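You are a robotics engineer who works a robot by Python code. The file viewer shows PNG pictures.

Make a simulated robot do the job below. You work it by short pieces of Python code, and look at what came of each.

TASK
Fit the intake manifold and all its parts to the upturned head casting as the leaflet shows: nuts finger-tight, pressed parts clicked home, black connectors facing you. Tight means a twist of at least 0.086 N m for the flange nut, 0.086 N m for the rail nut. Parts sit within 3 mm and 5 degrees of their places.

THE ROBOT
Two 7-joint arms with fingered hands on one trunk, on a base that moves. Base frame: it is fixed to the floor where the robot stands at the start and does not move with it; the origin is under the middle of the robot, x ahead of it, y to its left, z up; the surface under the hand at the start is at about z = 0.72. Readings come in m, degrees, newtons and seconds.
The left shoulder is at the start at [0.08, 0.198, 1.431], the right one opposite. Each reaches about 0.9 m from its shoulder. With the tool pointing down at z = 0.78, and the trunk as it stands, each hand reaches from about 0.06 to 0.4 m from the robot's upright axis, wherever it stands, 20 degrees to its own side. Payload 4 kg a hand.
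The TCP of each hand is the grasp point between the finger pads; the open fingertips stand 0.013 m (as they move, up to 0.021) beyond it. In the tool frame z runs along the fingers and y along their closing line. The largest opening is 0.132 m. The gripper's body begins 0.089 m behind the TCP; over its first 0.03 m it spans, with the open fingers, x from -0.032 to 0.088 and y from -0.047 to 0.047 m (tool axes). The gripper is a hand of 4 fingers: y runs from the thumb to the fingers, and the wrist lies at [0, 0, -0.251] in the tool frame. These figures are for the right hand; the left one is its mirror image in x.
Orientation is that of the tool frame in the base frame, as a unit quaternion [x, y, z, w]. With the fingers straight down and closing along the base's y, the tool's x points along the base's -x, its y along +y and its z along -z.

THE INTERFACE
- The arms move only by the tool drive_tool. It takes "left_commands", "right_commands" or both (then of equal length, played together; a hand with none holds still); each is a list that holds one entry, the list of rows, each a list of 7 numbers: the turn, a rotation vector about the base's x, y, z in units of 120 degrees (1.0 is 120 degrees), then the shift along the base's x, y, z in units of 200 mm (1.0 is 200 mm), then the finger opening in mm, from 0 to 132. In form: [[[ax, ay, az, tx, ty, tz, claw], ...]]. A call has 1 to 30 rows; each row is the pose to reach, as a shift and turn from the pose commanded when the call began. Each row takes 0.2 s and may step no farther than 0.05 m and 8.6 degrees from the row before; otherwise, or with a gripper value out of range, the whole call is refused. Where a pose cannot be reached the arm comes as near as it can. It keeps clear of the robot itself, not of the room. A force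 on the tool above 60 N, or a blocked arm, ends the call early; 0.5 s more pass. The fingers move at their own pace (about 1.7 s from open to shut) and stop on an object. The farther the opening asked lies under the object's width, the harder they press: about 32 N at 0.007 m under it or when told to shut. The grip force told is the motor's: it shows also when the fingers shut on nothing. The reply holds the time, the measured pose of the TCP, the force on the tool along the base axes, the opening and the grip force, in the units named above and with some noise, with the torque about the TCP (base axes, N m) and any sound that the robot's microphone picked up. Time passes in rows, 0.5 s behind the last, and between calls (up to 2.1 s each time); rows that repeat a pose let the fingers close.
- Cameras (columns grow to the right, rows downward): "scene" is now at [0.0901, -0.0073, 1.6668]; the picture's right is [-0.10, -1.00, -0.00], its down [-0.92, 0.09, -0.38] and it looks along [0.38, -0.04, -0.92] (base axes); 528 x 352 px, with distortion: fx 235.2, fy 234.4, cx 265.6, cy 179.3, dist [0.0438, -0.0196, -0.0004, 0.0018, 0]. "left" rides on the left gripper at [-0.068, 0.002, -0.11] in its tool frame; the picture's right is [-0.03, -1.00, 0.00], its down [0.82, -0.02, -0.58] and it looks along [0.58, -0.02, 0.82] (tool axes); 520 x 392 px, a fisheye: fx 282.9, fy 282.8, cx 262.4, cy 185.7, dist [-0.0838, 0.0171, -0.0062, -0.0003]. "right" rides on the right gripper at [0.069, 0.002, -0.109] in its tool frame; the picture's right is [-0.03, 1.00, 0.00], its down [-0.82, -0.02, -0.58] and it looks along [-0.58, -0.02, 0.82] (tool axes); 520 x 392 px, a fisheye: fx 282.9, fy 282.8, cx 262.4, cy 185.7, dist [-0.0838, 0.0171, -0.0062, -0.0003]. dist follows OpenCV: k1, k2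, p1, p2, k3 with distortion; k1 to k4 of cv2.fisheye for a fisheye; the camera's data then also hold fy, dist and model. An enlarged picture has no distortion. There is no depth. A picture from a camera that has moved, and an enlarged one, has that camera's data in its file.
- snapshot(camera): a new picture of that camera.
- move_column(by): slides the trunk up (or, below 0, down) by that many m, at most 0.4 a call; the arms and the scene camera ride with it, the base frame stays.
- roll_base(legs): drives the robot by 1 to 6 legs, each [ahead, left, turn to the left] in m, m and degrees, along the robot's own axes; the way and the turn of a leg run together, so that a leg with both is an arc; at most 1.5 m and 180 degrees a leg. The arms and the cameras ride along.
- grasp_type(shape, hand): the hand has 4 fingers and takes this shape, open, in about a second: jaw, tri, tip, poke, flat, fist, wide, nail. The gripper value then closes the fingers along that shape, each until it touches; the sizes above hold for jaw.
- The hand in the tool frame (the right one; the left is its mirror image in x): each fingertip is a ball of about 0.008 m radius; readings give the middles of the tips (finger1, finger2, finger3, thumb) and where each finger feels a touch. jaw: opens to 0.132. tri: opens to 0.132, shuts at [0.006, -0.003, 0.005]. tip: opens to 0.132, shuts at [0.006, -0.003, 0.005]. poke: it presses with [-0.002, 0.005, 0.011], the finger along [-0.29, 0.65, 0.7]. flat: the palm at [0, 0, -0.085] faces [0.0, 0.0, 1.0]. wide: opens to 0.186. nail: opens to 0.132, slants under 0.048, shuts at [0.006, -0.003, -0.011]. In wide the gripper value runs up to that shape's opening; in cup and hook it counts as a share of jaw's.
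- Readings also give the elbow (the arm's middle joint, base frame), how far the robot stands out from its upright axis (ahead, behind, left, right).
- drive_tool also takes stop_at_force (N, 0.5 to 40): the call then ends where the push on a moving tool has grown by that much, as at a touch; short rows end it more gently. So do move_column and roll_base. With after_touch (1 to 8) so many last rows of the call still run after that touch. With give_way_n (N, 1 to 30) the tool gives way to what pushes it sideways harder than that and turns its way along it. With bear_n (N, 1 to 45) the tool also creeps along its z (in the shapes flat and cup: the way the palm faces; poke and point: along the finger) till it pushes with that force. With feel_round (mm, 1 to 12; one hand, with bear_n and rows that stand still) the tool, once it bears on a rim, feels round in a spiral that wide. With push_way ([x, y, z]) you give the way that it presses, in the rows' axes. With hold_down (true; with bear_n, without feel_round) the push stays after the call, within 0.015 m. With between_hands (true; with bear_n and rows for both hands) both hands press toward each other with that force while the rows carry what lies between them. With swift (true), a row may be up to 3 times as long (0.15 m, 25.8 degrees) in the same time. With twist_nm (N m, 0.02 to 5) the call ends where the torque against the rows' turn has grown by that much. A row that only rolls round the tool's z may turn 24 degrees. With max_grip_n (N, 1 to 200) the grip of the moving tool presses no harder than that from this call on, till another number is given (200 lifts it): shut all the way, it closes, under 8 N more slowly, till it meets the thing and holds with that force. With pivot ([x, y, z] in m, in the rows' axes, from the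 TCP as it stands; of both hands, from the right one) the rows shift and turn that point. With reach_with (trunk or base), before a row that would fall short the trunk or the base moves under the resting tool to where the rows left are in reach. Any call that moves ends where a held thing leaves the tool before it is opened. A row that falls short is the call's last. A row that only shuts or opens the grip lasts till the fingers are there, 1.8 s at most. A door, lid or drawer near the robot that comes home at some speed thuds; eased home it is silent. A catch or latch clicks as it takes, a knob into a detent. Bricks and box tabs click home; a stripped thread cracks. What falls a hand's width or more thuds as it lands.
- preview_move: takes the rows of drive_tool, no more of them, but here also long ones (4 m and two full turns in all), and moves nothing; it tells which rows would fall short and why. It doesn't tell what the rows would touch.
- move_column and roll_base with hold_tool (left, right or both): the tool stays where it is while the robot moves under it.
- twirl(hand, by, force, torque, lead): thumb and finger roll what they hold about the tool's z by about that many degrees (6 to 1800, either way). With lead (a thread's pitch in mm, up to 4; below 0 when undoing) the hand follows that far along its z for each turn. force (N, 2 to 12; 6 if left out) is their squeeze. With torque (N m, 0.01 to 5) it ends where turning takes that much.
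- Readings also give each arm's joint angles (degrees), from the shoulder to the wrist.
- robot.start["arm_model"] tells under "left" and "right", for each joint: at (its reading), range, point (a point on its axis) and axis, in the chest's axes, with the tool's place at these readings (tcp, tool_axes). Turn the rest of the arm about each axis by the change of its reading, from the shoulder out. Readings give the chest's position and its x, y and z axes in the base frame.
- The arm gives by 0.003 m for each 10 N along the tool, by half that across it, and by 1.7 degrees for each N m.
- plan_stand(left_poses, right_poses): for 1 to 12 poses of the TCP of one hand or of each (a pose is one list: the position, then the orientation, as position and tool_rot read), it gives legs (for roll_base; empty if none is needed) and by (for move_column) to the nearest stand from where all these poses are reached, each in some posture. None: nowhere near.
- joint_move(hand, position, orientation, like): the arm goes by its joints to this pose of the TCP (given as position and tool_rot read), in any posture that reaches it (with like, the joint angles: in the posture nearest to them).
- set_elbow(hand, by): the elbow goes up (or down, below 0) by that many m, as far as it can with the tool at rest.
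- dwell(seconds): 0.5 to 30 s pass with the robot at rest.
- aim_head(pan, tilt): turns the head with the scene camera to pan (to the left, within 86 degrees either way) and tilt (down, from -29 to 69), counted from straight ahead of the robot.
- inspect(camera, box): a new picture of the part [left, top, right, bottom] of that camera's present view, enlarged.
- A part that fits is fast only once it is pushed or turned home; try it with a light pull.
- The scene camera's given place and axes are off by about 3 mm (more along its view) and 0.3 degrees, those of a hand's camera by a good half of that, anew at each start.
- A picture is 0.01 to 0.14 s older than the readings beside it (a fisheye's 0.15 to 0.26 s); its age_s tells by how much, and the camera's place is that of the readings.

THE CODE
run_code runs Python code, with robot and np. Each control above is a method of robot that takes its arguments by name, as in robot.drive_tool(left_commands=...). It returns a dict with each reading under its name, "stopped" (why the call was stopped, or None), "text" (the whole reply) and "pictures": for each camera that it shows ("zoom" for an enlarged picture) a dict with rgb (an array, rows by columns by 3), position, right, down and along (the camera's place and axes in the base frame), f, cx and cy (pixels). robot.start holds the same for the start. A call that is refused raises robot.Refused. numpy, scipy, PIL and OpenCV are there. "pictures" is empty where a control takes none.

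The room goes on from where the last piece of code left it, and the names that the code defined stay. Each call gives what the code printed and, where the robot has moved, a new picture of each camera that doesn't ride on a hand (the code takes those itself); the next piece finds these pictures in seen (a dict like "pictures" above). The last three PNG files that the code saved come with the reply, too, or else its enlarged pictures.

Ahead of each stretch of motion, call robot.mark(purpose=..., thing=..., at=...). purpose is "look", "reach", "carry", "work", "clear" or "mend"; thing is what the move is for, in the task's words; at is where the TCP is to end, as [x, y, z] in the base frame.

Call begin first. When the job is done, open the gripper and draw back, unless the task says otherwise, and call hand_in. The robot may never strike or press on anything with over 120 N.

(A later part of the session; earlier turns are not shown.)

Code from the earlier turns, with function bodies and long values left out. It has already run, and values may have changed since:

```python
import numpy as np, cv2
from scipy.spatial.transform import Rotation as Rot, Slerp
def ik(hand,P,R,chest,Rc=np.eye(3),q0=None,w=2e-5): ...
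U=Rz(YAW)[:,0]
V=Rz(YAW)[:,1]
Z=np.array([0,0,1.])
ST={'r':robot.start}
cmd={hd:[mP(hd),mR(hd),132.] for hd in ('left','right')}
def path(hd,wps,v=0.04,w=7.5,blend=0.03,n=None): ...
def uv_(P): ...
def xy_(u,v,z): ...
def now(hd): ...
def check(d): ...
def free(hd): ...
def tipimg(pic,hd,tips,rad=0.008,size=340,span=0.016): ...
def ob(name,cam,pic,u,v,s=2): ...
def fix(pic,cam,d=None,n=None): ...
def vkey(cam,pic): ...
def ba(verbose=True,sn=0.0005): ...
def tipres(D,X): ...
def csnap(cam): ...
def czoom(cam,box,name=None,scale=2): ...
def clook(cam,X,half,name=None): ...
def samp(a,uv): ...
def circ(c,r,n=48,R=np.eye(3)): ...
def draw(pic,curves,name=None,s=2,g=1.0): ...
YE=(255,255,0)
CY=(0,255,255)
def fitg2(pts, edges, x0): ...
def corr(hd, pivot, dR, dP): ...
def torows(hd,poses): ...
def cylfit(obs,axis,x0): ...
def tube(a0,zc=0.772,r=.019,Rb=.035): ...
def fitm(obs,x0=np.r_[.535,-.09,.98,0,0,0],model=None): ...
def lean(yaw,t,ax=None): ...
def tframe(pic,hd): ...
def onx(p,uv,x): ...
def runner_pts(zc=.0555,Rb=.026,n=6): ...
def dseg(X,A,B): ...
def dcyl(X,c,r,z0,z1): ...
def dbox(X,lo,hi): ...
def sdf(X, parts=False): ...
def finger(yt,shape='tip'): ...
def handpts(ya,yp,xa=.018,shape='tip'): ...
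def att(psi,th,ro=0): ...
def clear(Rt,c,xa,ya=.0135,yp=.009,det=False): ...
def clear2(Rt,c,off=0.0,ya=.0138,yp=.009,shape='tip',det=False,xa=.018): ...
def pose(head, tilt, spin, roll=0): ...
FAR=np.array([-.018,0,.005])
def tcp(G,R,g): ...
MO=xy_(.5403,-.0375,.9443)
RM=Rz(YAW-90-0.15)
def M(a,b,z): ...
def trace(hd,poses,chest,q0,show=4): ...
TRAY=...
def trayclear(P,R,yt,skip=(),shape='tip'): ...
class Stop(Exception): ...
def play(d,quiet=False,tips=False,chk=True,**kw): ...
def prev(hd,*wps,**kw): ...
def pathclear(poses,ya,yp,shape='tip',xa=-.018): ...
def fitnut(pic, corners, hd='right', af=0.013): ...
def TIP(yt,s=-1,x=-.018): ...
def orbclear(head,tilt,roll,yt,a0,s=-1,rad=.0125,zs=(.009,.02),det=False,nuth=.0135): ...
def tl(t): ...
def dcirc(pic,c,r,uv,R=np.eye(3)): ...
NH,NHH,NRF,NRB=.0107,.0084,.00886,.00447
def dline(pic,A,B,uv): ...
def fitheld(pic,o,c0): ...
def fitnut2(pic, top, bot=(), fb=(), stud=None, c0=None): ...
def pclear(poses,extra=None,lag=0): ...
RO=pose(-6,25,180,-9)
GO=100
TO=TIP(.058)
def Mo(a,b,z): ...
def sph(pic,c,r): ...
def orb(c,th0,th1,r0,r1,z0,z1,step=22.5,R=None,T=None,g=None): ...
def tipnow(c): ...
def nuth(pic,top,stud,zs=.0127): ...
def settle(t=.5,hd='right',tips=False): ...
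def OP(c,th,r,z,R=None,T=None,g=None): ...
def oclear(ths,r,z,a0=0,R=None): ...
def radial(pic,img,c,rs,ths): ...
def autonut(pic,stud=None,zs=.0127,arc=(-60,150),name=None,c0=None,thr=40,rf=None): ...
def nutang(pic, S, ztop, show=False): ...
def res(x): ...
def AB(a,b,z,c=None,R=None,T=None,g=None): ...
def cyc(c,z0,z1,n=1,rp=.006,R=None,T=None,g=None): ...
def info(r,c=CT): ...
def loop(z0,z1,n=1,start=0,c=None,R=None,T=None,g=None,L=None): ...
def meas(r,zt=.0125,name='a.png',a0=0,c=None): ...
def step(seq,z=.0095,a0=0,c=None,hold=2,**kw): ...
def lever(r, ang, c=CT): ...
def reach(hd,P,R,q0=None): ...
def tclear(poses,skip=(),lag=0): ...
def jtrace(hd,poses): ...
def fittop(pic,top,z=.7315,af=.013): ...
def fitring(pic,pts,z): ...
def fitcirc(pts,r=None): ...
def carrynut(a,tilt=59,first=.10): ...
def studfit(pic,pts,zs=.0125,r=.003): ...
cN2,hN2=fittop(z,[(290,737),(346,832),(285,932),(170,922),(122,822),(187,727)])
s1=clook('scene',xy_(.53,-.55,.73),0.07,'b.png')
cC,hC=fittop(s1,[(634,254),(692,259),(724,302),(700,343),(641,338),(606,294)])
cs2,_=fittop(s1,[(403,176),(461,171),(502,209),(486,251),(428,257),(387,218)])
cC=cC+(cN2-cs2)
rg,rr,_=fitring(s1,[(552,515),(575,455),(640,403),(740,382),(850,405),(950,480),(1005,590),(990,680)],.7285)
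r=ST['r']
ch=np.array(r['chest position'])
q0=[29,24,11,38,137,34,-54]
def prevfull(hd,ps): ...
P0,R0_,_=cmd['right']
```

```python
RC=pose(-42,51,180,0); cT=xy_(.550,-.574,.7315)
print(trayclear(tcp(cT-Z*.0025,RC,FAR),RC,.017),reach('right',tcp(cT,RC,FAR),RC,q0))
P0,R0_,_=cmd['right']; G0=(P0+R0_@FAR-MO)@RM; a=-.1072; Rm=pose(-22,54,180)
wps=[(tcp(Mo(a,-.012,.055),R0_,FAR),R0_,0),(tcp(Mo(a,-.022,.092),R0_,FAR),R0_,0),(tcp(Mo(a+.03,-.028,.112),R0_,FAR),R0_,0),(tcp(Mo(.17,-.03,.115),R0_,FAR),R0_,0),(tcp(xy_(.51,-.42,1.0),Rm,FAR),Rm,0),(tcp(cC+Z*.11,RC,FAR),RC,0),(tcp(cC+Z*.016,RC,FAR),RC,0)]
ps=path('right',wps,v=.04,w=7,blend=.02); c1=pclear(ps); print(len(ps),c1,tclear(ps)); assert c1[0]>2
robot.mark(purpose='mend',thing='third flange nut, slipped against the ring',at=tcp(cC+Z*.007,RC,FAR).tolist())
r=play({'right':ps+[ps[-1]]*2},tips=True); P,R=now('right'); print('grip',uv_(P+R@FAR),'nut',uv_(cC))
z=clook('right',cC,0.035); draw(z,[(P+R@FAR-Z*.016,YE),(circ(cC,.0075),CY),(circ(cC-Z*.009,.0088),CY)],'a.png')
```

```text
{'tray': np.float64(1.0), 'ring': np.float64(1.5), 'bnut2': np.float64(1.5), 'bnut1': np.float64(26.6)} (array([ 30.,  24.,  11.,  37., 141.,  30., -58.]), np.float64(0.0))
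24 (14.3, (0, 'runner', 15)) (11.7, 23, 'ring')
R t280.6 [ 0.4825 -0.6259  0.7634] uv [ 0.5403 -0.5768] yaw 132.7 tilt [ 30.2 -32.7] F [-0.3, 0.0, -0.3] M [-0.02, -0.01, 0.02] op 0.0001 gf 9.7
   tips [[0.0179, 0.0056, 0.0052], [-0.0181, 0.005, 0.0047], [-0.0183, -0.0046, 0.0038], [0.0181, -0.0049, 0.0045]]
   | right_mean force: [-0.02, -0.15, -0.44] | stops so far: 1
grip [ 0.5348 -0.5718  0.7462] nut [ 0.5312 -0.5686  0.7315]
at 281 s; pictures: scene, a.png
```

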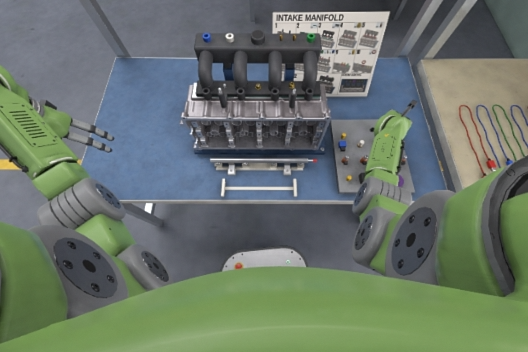

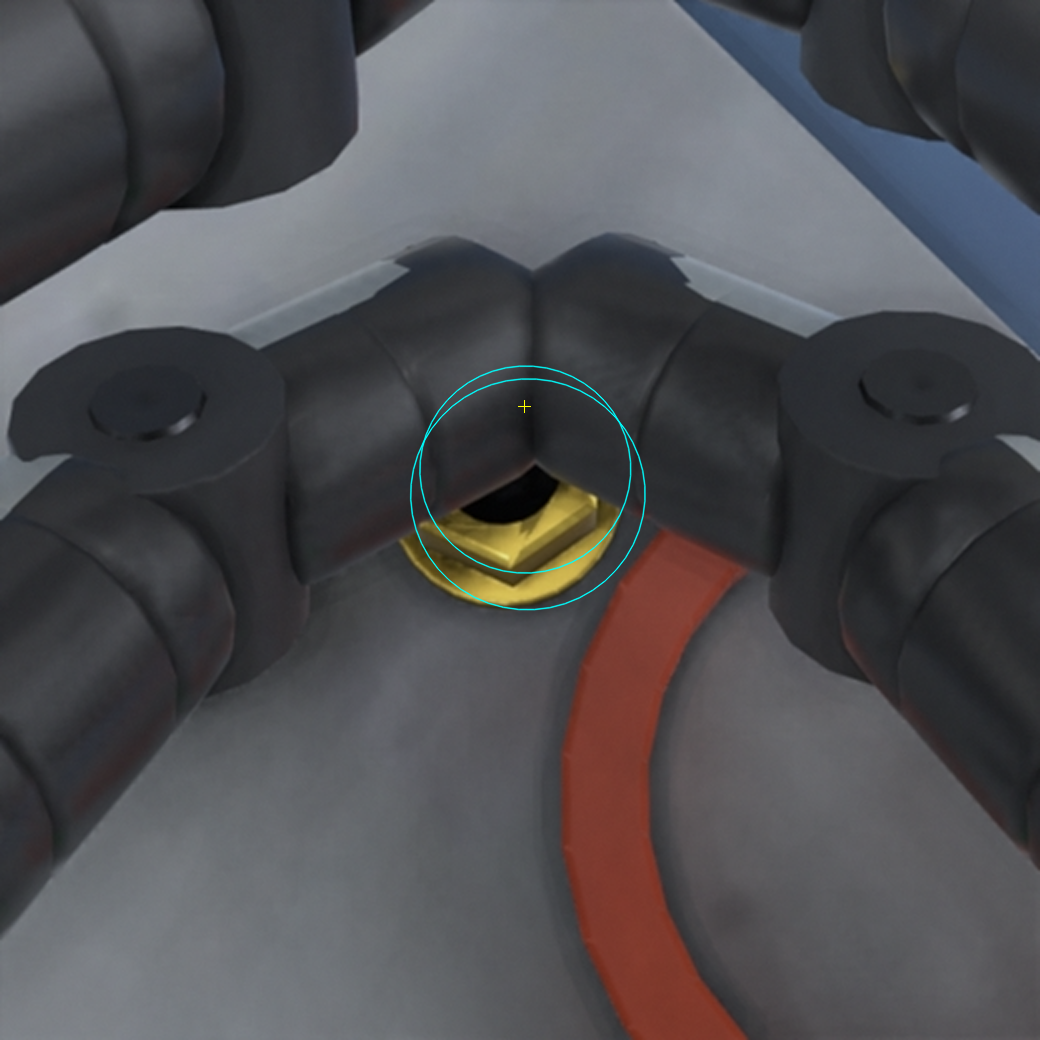

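```python
free('right'); P,R=now('right'); G=P+R@FAR
cC=cC-R[:,1]*.0012+np.r_[R[:2,2],0]*.0004; tgt=cC-U*.001-R[:,1]*.0007
P0,R0_,_=cmd['right']; d=tgt-G; d[2]=0
ps=[(P0+d*k-Z*dz,R0_,0) for k,dz in ((.6,.002),(1,.0045),(1,.0065),(1,.008),(1,.0092),(1,.0104))]
r=play({'right':ps},tips=True,stop_at_force=2); P,R=now('right'); print('grip',uv_(P+R@FAR),'nut',uv_(cC))
```

```text
R t282.2 [ 0.4785 -0.6191  0.7566] uv [ 0.5357 -0.5704] yaw 132.6 tilt [ 30.2 -32.8] F [0.2, 0.6, 0.3] M [0.02, -0.01, -0.02] op 0.0001 gf 10.4
   tips [[0.0179, 0.0056, 0.0052], [-0.0181, 0.005, 0.0047], [-0.0183, -0.0046, 0.0038], [0.0181, -0.0049, 0.0045]]
   | stops so far: 1 | stopped in row 5 (right hand): the force on the tool changed by as much as was asked; the commanded pose now lies on the row's line, as far along as the tool got
grip [ 0.5301 -0.5654  0.7395] nut [ 0.5322 -0.5679  0.7315]
at 282 s; pictures: scene
```

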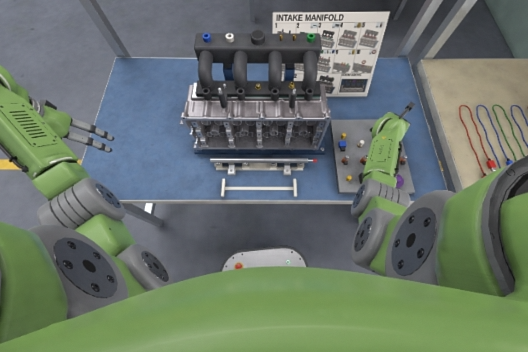

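```python
P0,R0_,_=cmd['right']; d1=xy_(.0015,-.0015,-.003); r=play({'right':[(P0+d1*.6,R0_,0),(P0+d1,R0_,0)]},tips=True,chk=False); P,R=now('right'); print('grip',uv_(P+R@FAR))
if r.get('right_touch') and (r['right_touch'][1] or r['right_touch'][2]):
    P0=cmd['right'][0]; d=xy_(.020,-.006,0)
    ps=[(P0+d*k,R0_,0) for k in (.12,.32,.54,.76,.92,1)]+[(P0+d+Z*.005,R0_,0),(P0+d+Z*.009,R0_,9),(P0+d+Z*.009,R0_,18),(P0+d+Z*.009,R0_,18)]
    r=play({'right':ps},tips=True); P,R=now('right'); print('grip',uv_(P+R@FAR))
z=clook('right',cT,0.035); draw(z,[(P+R@FAR-Z*.014,YE),(circ(cT,.0075),CY)],'a.png')
```

```text
R t282.9 [ 0.4802 -0.6222  0.7564] uv [ 0.5376 -0.5733] yaw 132.8 tilt [ 30.4 -32.8] F [-0.8, 0.6, 3.1] M [0.05, 0.04, -0.03] op 0.0001 gf 9.9
   tips [[0.0179, 0.0056, 0.0052], [-0.0181, 0.005, 0.0047], [-0.0183, -0.0046, 0.0038], [0.0181, -0.0049, 0.0045]]
   | stops so far: 1
grip [ 0.5321 -0.5684  0.7392]
at 283 s; pictures: scene, a.png
```

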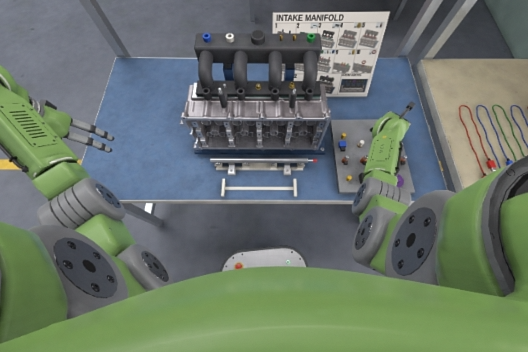

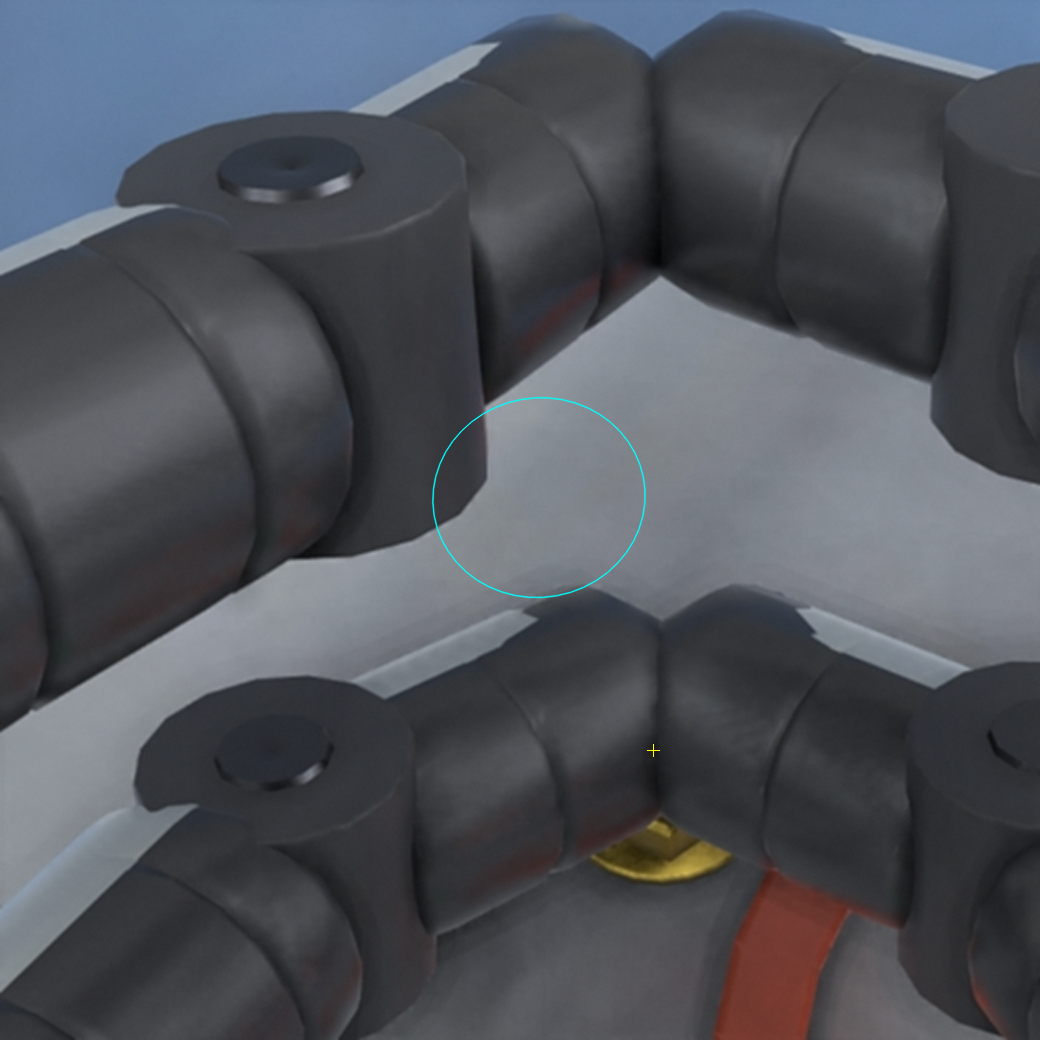

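```python
P0=cmd['right'][0]; d=xy_(.020,-.006,0)
ps=[(P0+d*k+Z*.0005,R0_,0) for k in (.12,.32,.54,.76,.92,1)]+[(P0+d+Z*.006,R0_,0),(P0+d+Z*.011,R0_,9),(P0+d+Z*.011,R0_,18),(P0+d+Z*.011,R0_,18)]
r=play({'right':ps},tips=True); P,R=now('right'); print('grip',uv_(P+R@FAR))
z=clook('right',cT,0.035); draw(z,[(P+R@FAR-Z*.016,YE),(circ(cT,.0075),CY)],'a.png')
```

```text
R t285.4 [ 0.4989 -0.629   0.765 ] uv [ 0.5569 -0.5783] yaw 132.8 tilt [ 30.2 -32.7] F [-0.1, 0.1, -0.7] M [0.0, 0.0, 0.03] op 0.0169 gf 0.1
   tips [[0.0175, 0.017, 0.0051], [-0.0174, 0.0169, 0.0048], [-0.017, -0.0174, 0.0052], [0.018, -0.0166, 0.0057]]
   | right_mean force: [-0.58, -0.12, -0.23] | stops so far: 1
grip [ 0.5513 -0.5733  0.7479]
at 285 s; pictures: scene, a.png
```

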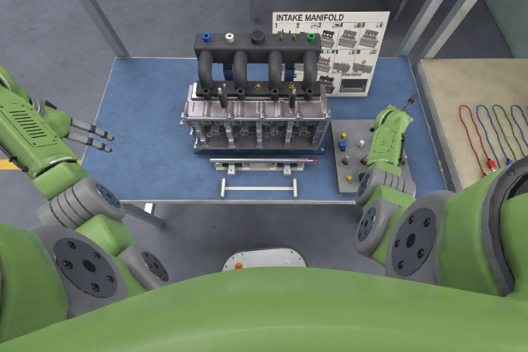

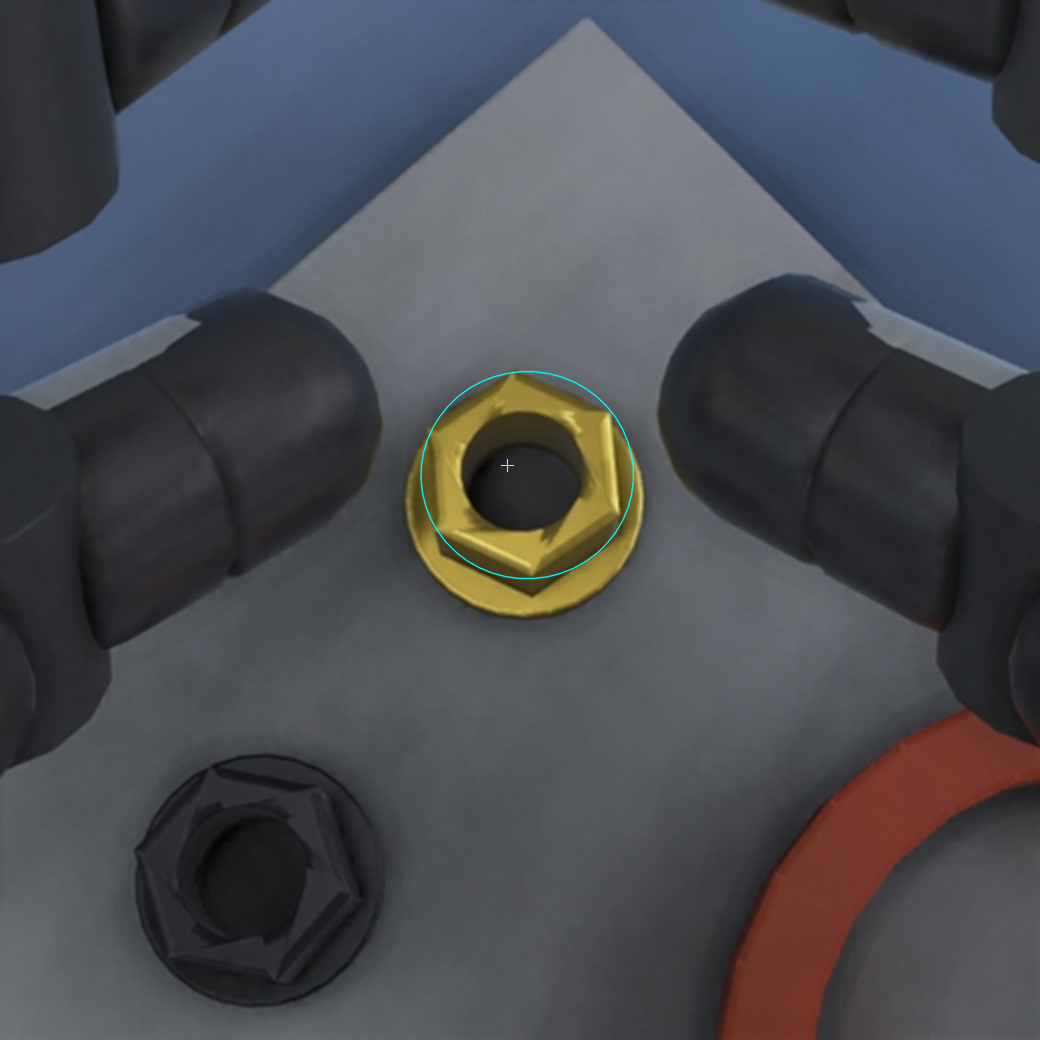

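```python
cC,hC=fittop(z,[(513,373),(611,412),(621,513),(533,575),(437,533),(426,430)])
P,R=now('right'); G=P+R@FAR; d=cC-G-R[:,1]*.0007+np.r_[R[:2,2],0]*.0004; d[2]=0; print(uv_(d))
P0,R0_,_=cmd['right']; dz=G[2]-.7272
ps=[(P0+d*k-Z*dz*f,R0_,18) for k,f in ((.7,.22),(1,.48),(1,.7),(1,.84),(1,.93),(1,1))]
robot.mark(purpose='reach',thing='third flange nut',at=ps[-1][0].tolist())
r=play({'right':ps},tips=True,stop_at_force=3.5); P,R=now('right'); print('grip',uv_(P+R@FAR))
z=clook('right',cC,0.025,'a.png')
```

```text
top [ 0.5502 -0.5739  0.7315] corner heading -397.0 res 1.4
[-0.0004 -0.0002  0.    ]
R t287.4 [ 0.4995 -0.6281  0.7475] uv [ 0.5574 -0.5773] yaw 132.7 tilt [ 30.2 -32.8] F [-0.6, 0.6, 0.1] M [-0.04, -0.01, -0.04] op 0.017 gf 0.0
   tips [[0.0175, 0.017, 0.0051], [-0.0174, 0.0169, 0.0048], [-0.0186, -0.016, 0.0048], [0.018, -0.0166, 0.0057]]
   | right_touch: [-, [-0.0239, 0.0158, 0.0132], -, -] | stops so far: 1 | stopped in row 6 (right hand): the force on the tool changed by as much as was asked; the commanded pose now lies on the row's line, as far along as the tool got
grip [ 0.5519 -0.5724  0.7304]
at 287 s; pictures: scene, a.png
```

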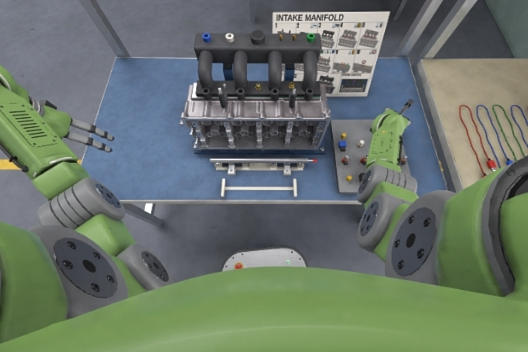

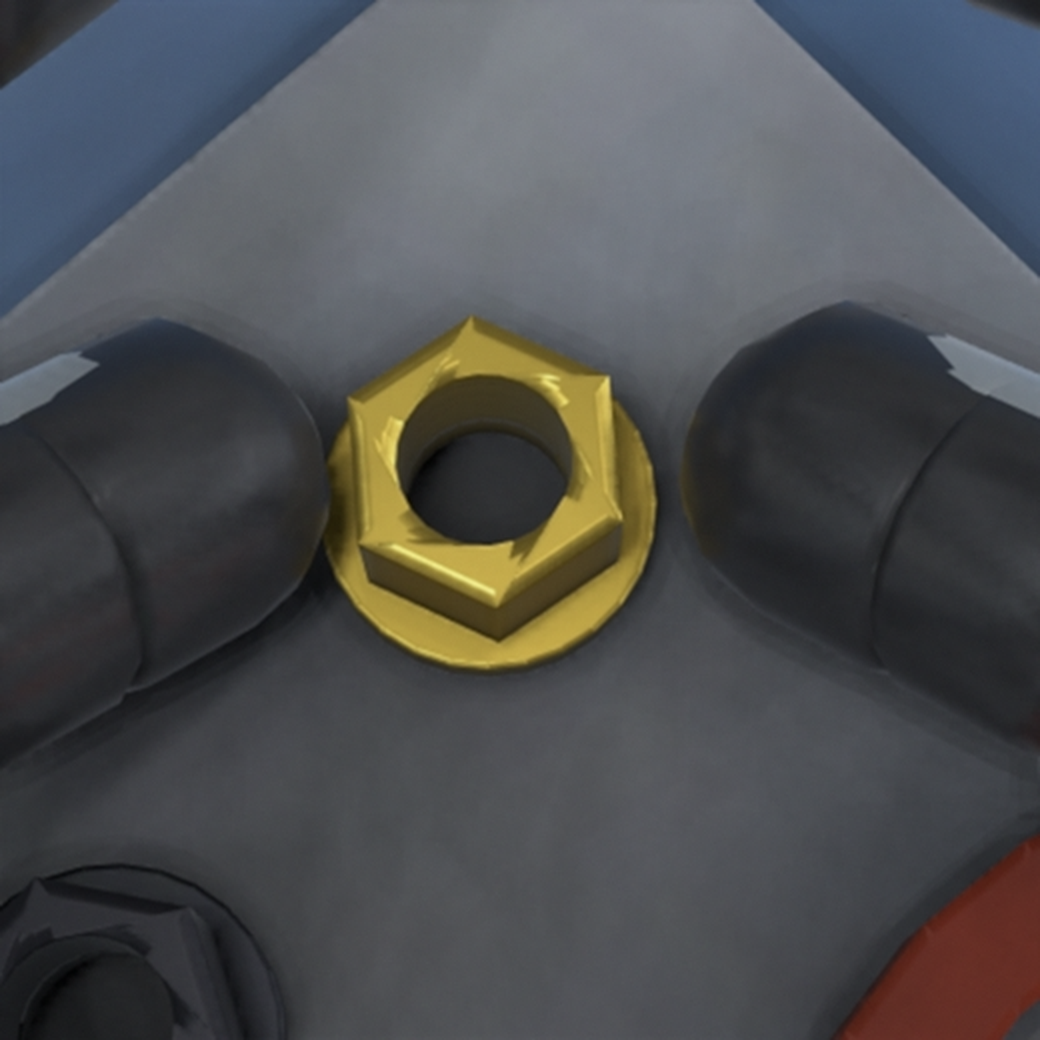

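```python
P0,R0_,_=cmd['right']; P1=P0-Z*.003-R0_[:,1]*.0006
r=play({'right':[(P1,R0_,18),(P1,R0_,0),(P1,R0_,0),(P1,R0_,0)]},tips=True,max_grip_n=10,chk=False); P,R=now('right'); print('grip',uv_(P+R@FAR))
z=clook('right',cC,0.025,'a.png')
```

```text
R t288.9 [ 0.5002 -0.6302  0.7468] uv [ 0.5583 -0.5793] yaw 132.8 tilt [ 30.3 -32.9] F [0.6, -0.8, 4.8] M [0.0, -0.01, 0.0] op 0.003 gf 10.2
   tips [[0.0183, 0.0063, 0.0047], [-0.0182, 0.0118, 0.0052], [-0.0181, -0.0116, 0.0044], [0.0179, -0.0061, 0.0042]]
   | right_mean force: [-0.1, 0.01, 4.18] | right_touch: [-, [-0.0189, 0.0073, 0.0069], [-0.0186, -0.0075, 0.0066], -] | stops so far: 1
grip [ 0.5528 -0.5744  0.7296]
at 289 s; pictures: scene, a.png
```

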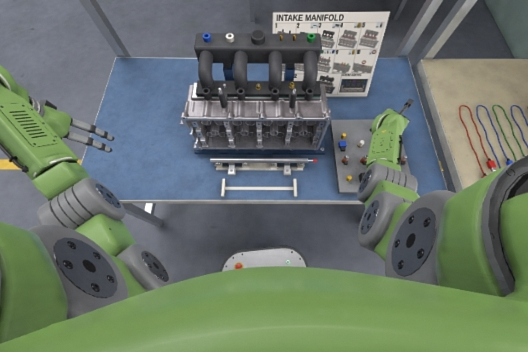

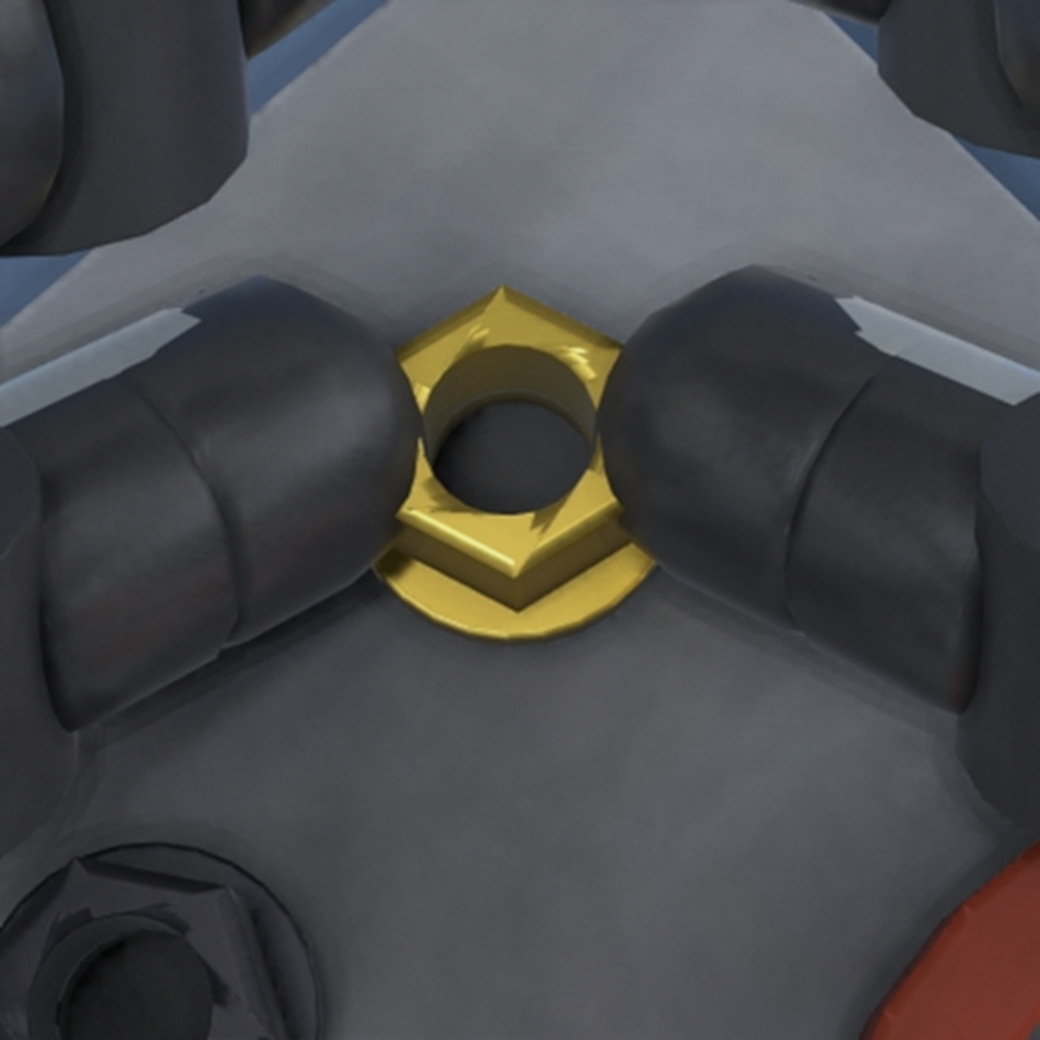

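```python
robot.mark(purpose='carry',thing='third flange nut to the left stud',at=tcp(Mo(-.1072,0,.019),pose(0,59,180),FAR).tolist())
P0,R0_,_=cmd['right']; r=play({'right':[(P0+Z*dz,R0_,0) for dz in (.003,.007,.014,.024,.036)]},tips=True,chk=False)
z=clook('right',cC+Z*.033,0.025,'b.png')
assert r.get('right_touch') and r['right_touch'][1] and r['right_touch'][2]
P0,R0_,_=cmd['right']; a=-.1072; RP_=pose(0,59,180); Rm=pose(-20,55,180)
wps=[(P0+Z*.07,R0_,0),(tcp(xy_(.51,-.42,1.0),Rm,FAR),Rm,0),(tcp(Mo(.17,-.03,.125),RP_,FAR),RP_,0),(tcp(Mo(a+.03,-.028,.115),RP_,FAR),RP_,0),(tcp(Mo(a,-.022,.09),RP_,FAR),RP_,0),(tcp(Mo(a,-.012,.052),RP_,FAR),RP_,0),(tcp(Mo(a+.001,0,.0275),RP_,FAR),RP_,0)]
ps=path('right',wps,v=.035,w=7,blend=.02); c1=pclear(ps); print(len(ps),c1); assert c1[0]>1
r=play({'right':ps+[ps[-1]]*2},tips=True)
z=clook('right',Mo(a,0,.02),0.022,'a.png'); P,R=now('right'); print('grip M',(P+R@FAR-MO)@RM)
```

```text
R t290.3 [ 0.4991 -0.6281  0.7793] uv [ 0.557  -0.5774] yaw 132.7 tilt [ 30.2 -32.7] F [1.0, 0.6, 1.1] M [-0.01, -0.03, -0.02] op 0.003 gf 10.1
   tips [[0.0183, 0.0063, 0.0047], [-0.0182, 0.0118, 0.0052], [-0.0181, -0.0116, 0.0044], [0.0177, -0.0047, 0.0044]]
   | right_touch: [-, [-0.0177, 0.0054, 0.0048], [-0.0179, -0.007, 0.0048], -] | stops so far: 1
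27 (2.8, (26, 'runner', 4))
R t296.4 [0.5459 0.0136 0.9881] uv [0.5421 0.0659] yaw 174.6 tilt [49.  -4.5] F [0.1, -0.2, -0.6] M [-0.03, 0.01, 0.01] op 0.0023 gf 9.8
   tips [[0.0177, 0.0045, 0.003], [-0.0177, 0.0091, 0.0041], [-0.0183, -0.009, 0.0033], [0.0175, -0.0046, 0.0043]]
   | right_mean force: [0.04, -0.39, -0.14] | right_touch: [-, [-0.0188, 0.0065, 0.0049], [-0.0193, -0.0066, 0.0063], -] | stops so far: 1
grip M [-0.1035 -0.0034  0.0258]
at 296 s; pictures: scene, b.png, a.png
```

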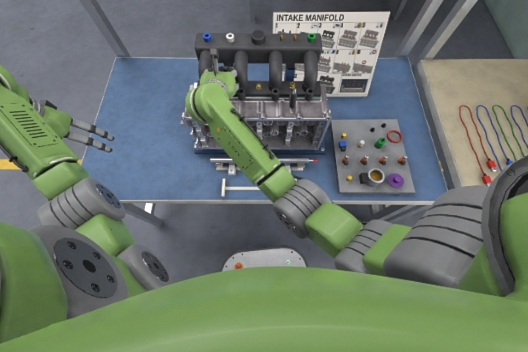

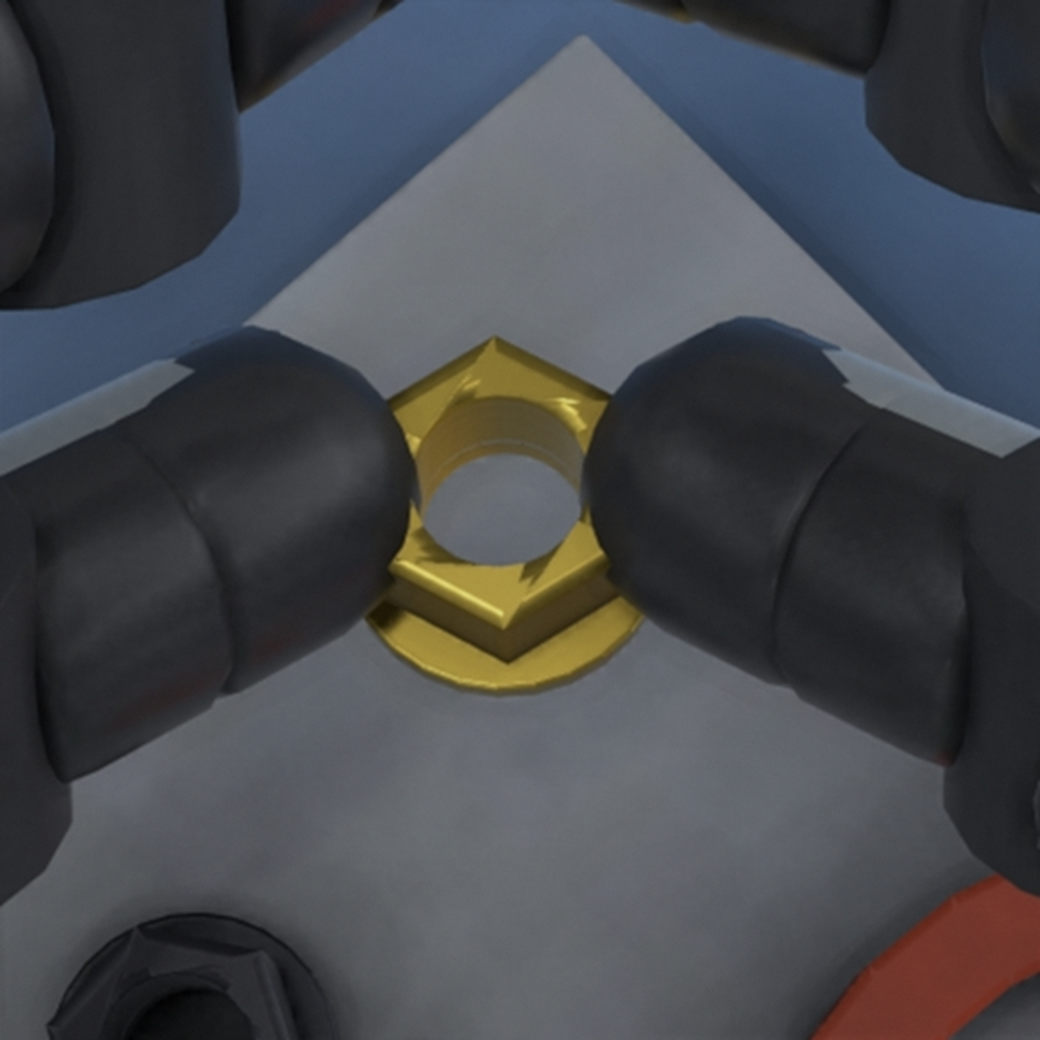

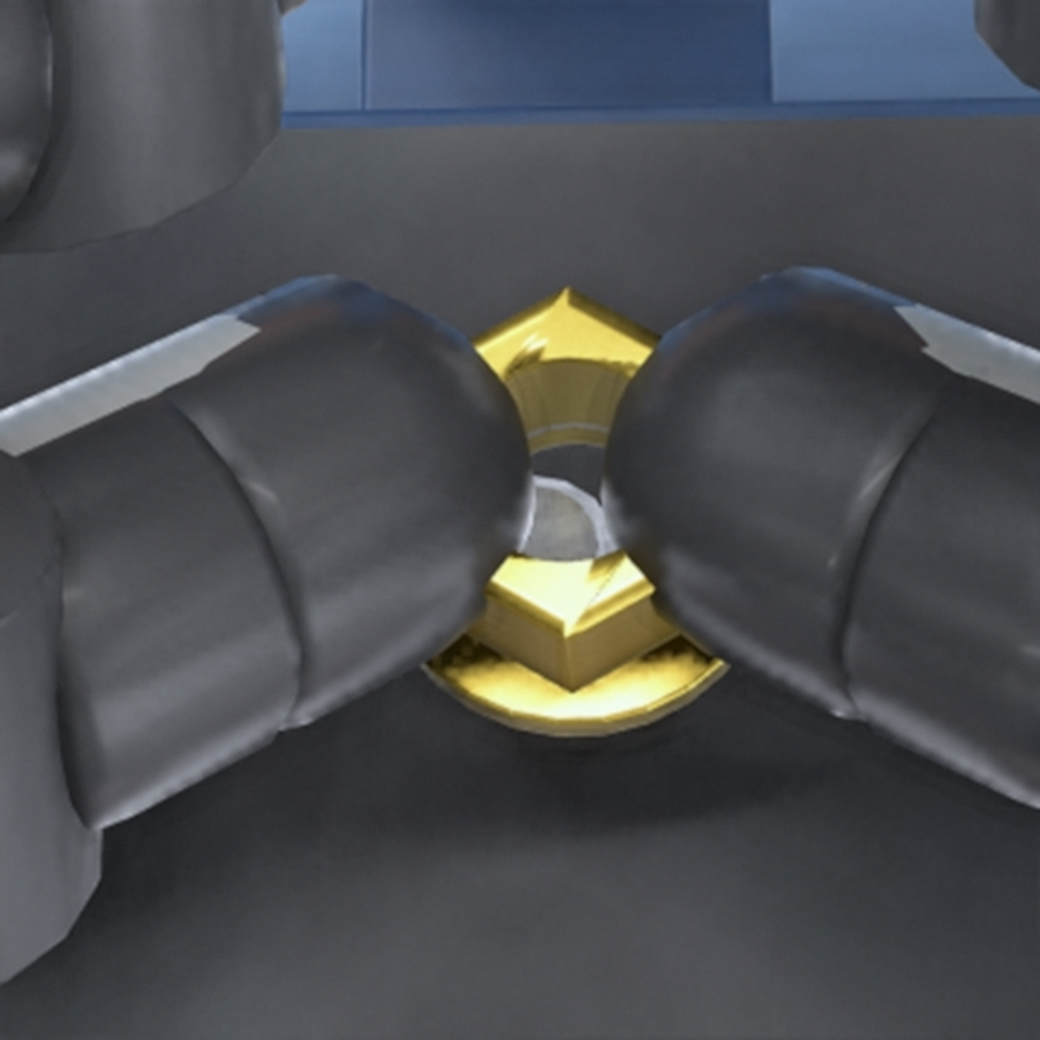

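```python
c,Rn=fitheld(z,dict(far=(567,287),near=(570,632),edges=[(5,(473,342)),(0,(663,338)),(3,(487,592)),(2,(655,592))],nearb=(572,690),ft=[(570,720),(428,662),(722,660)],fb=[(570,737)],bt=[(570,360),(570,560)]),P+R@FAR)
S=studfit(z,[(542,488),(565,495),(585,512),(596,538)])
bot=c-Rn[:,2]*(NH-.002); d=S-bot; print('shift',d@RM)
dh=d.copy(); dh[2]=0; dz=(c-Rn[:,2]*NH)[2]-S[2]+.0045+.001; print(dz)
P0,R0_,_=cmd['right']
if np.linalg.norm(dh)<.003:
    ps=[(P0+dh*k-Z*dz*f,R0_,0) for k,f in ((.9,.05),(1,.25),(1,.5),(1,.78),(1,1))]
    r=play({'right':ps},tips=True,stop_at_force=5,chk=False); P,R=now('right'); print('grip M',(P+R@FAR-MO)@RM)
    z=clook('right',Mo(a,0,.016),0.022,'a.png')
```

```text
top [-0.1027 -0.0041  0.0265] bottom [-0.1028 -0.0034  0.0159] axis deg [ 0.4852 -3.6411] res 2.126377342296923
stud [-0.1047 -0.0025  0.0125]
shift [-0.002   0.001  -0.0053]
0.008850213206114507
R t298.4 [0.5484 0.0141 0.9799] uv [0.5445 0.0666] yaw 174.7 tilt [49.  -4.4] F [1.1, 1.1, 0.4] M [0.0, -0.05, 0.02] op 0.0023 gf 10.5
   tips [[0.0177, 0.0045, 0.003], [-0.0177, 0.0091, 0.0041], [-0.0183, -0.01, 0.0038], [0.0175, -0.0046, 0.0043]]
   | right_touch: [-, [-0.0194, 0.0058, 0.0067], [-0.019, -0.007, 0.0065], -] | stops so far: 1
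grip M [-0.1041 -0.001   0.0176]
at 298 s; pictures: scene, a.png
```

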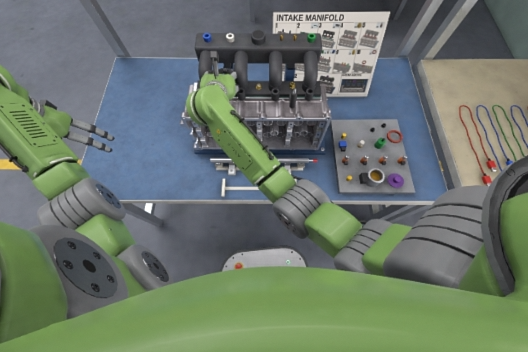

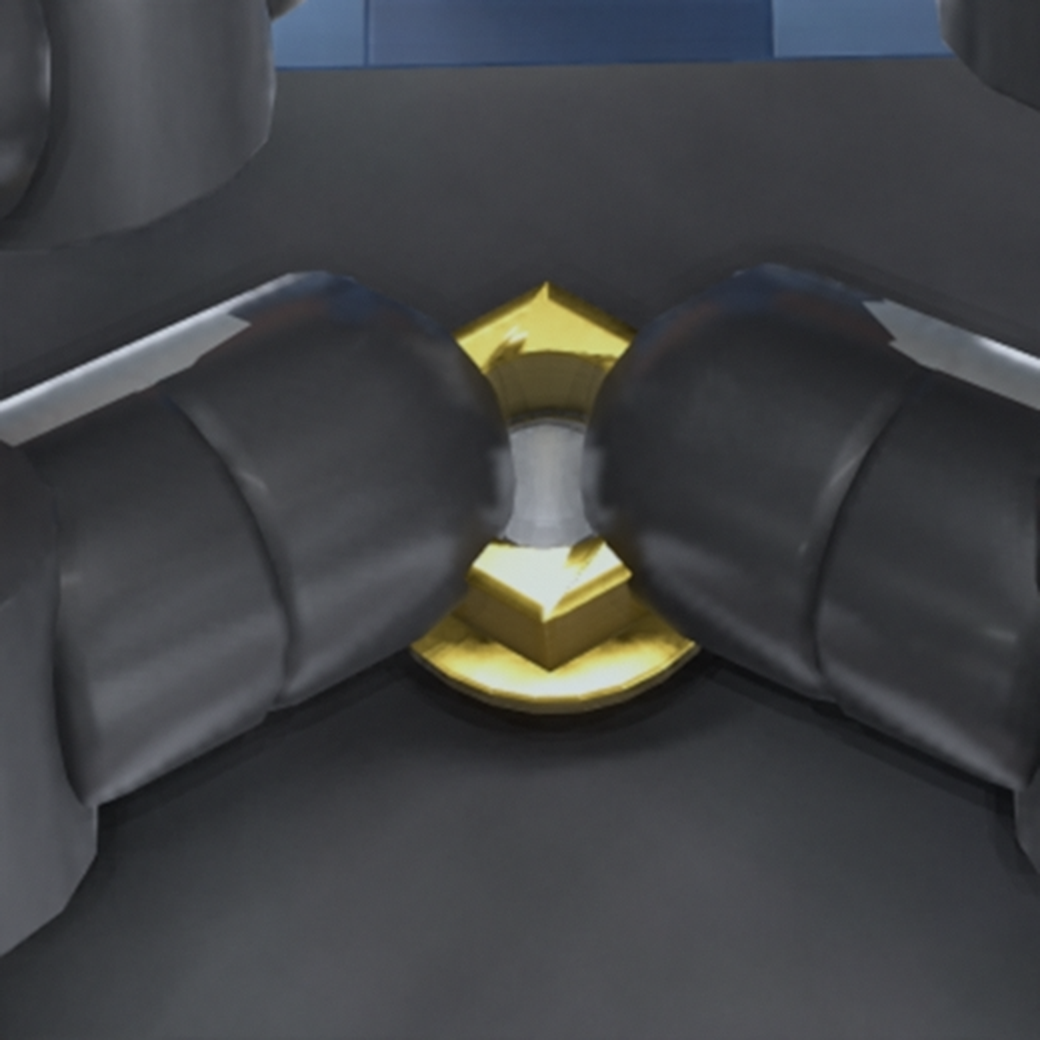

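```python
P0,R0_,_=cmd['right']; G0=P0+R0_@FAR; R1=Rot.from_rotvec(-V*np.radians(3)).as_matrix()@R0_; P1=tcp(G0,R1,FAR)
ps=[(P0,R0_,9),(P1,R1,15),(P1,R1,15)]
sv=cmd['right']; cmd['right']=[P1,R1,15]; R2=pose(0,52,180)
wps=[(P1+RM@np.array([0,-.010,.011]),R1,15),(tcp(Mo(a,-.018,.062),R2,FAR),R2,22),(tcp(Mo(a+.004,-.010,.072),RO,TO),RO,GO),(tcp(Mo(a-.008,-.008,.04),RO,TO),RO,GO),(tcp(Mo(a-.0105,-.013,.022),RO,TO),RO,GO)]
p2=path('right',wps,v=.018,w=6,blend=.008); cmd['right']=sv; c1=pclear(p2[1:],lag=2); print(len(p2),c1); assert c1[0]>2
robot.mark(purpose='clear',thing='third flange nut',at=p2[3][0].tolist())
r=play({'right':ps},quiet=True,chk=False)
robot.mark(purpose='reach',thing='flange nut on the left stud',at=p2[-1][0].tolist())
r=play({'right':p2+[p2[-1]]*2},tips=True,max_grip_n=200)
CT=(a+.003,-.001); meas(r,.0165,a0=a)
```

```text
12 (6.7, (3, 'runner', 0))
R t302.8 [ 0.5327 -0.0325  0.9868] uv [0.5333 0.0188] yaw 168.3 tilt [ 22.2 -12.6] F [-1.4, -0.5, -1.0] M [-0.03, 0.01, -0.01] op 0.099 gf 0.0
   tips [[0.018, 0.0581, 0.0051], [-0.018, 0.058, 0.0047], [-0.0173, -0.058, 0.0059], [0.0173, -0.0579, 0.0051]]
   | right_mean force: [-0.33, -0.12, -0.03] | stops so far: 1
nom [ -8.7 -14.4  21.6] tip [ -8.5 -13.4  21.1] touch None F [ 0.2 -0.3 -0. ]  
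  nut 59.7 stud [-0.1056 -0.0007] r 2.98 e 0.020 | flange rim z 7.61 mm r 8.78 e 0.024
at 303 s; pictures: scene, a.png
```

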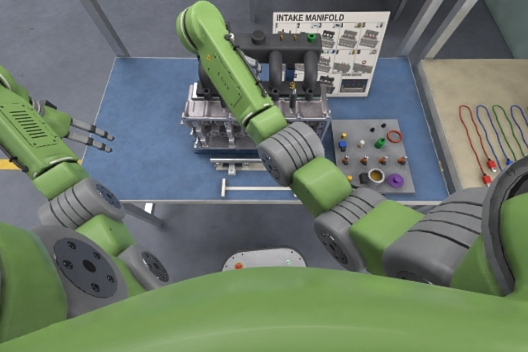

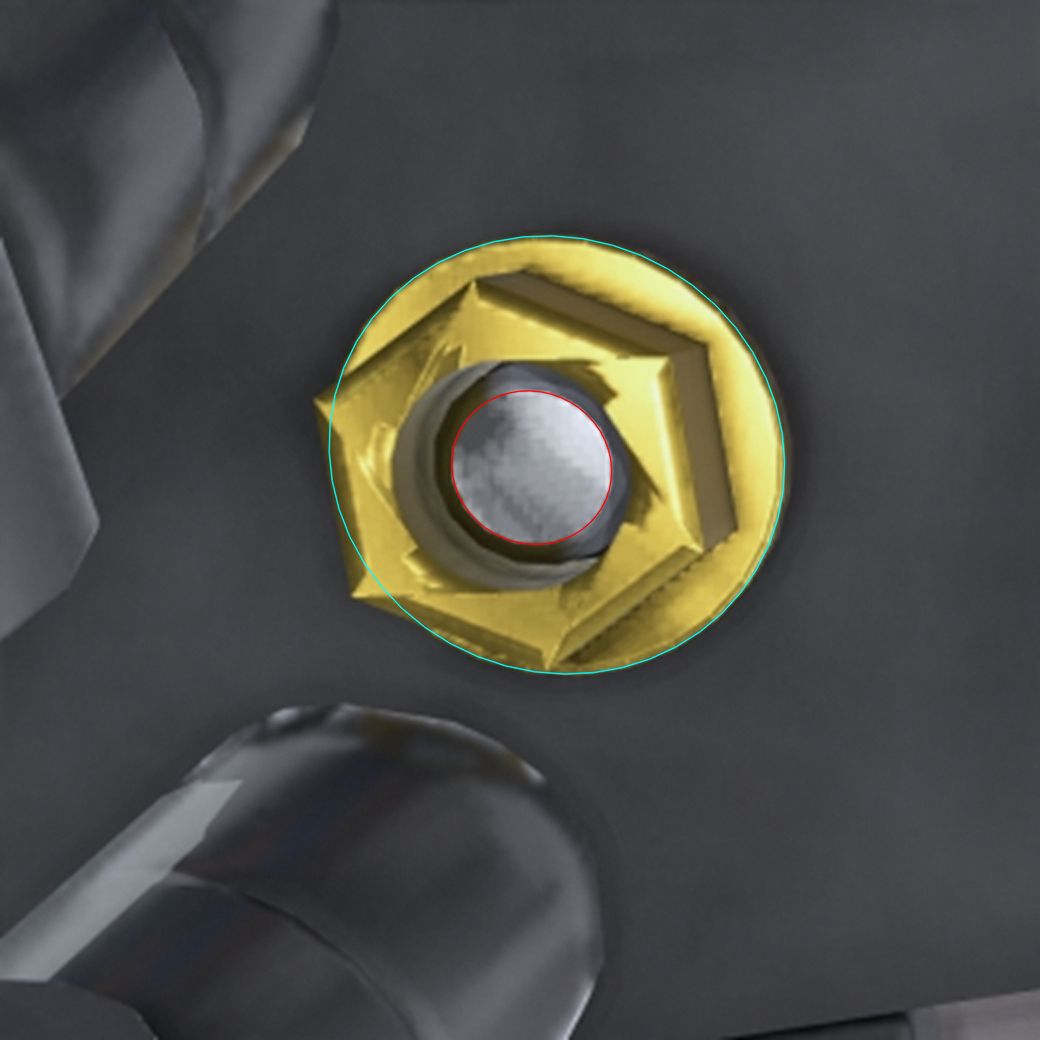

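```python
A0=-.1072; CT=(-.1051,-.001); CM=(-.1061,.0005); SM=M(.0020,-.0005,.0127)
robot.mark(purpose='work',thing='flange nut on the left stud',at=AB(-.0095,-.013,.0115)[0].tolist())
ps=[AB(-.0105,-.0135,.017),AB(-.010,-.013,.014)]+loop(.014,.012,5)
c1=pclear(ps); print(len(ps),c1)
def runloops(ps):
    # split where the fingertip is clear of the nut
    i=0
    while i<len(ps):
        j=i+26 if (i==0 and len(ps)%12==2) else i+24
        part=ps[i:j]; i=j
        r=play({'right':part+([part[-1]]*2 if i>=len(ps) else [])},quiet=True)
    return r
r=runloops(ps); meas(r,.0145,a0=A0)
```

```text
62 (4.0, (61, 'flange', 12))
nom [ -8.7 -12.7  10.8] tip [ -7.1 -12.3  10. ] touch None F [-0.6 -0.1  0. ]  
  nut 32.5 stud [-0.1042  0.    ] r 2.96 e 0.020 | flange rim z 4.93 mm r 8.69 e 0.032
at 317 s; pictures: scene, a.png
```

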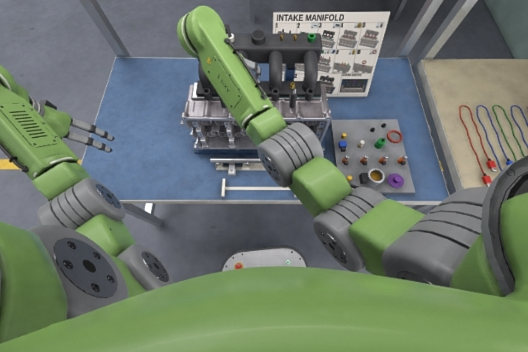

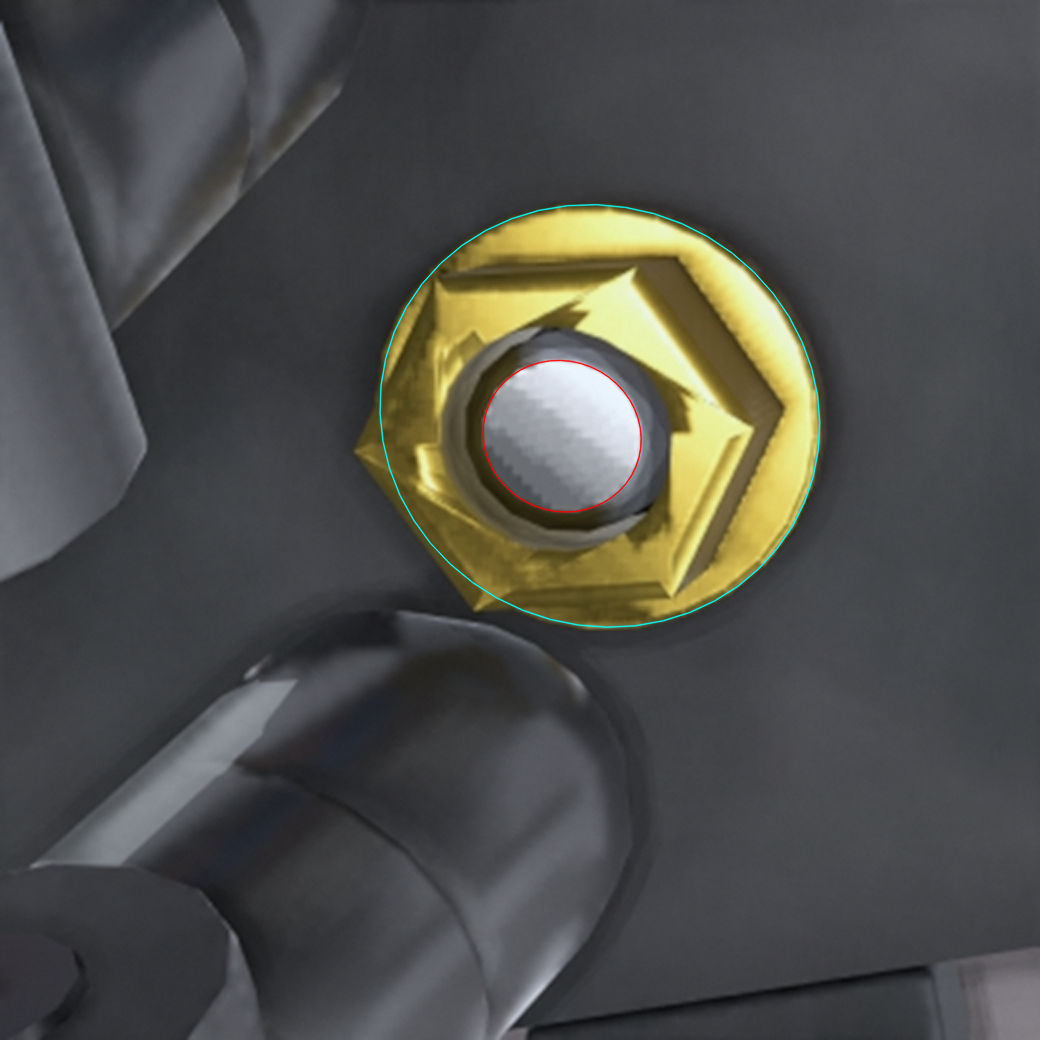

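```python
r=runloops(loop(.0122,.0103,5)); meas(r,.011,a0=A0)
```

```text
nom [ -9.3 -13.3   9.5] tip [ -9.  -13.2   9.5] touch None F [ 0.4  0.3 -0.4]  
  nut 30.9 stud [-0.1051 -0.001 ] r 2.96 e 0.026 | flange rim z 2.60 mm r 8.70 e 0.017
at 330 s; pictures: scene, a.png
```

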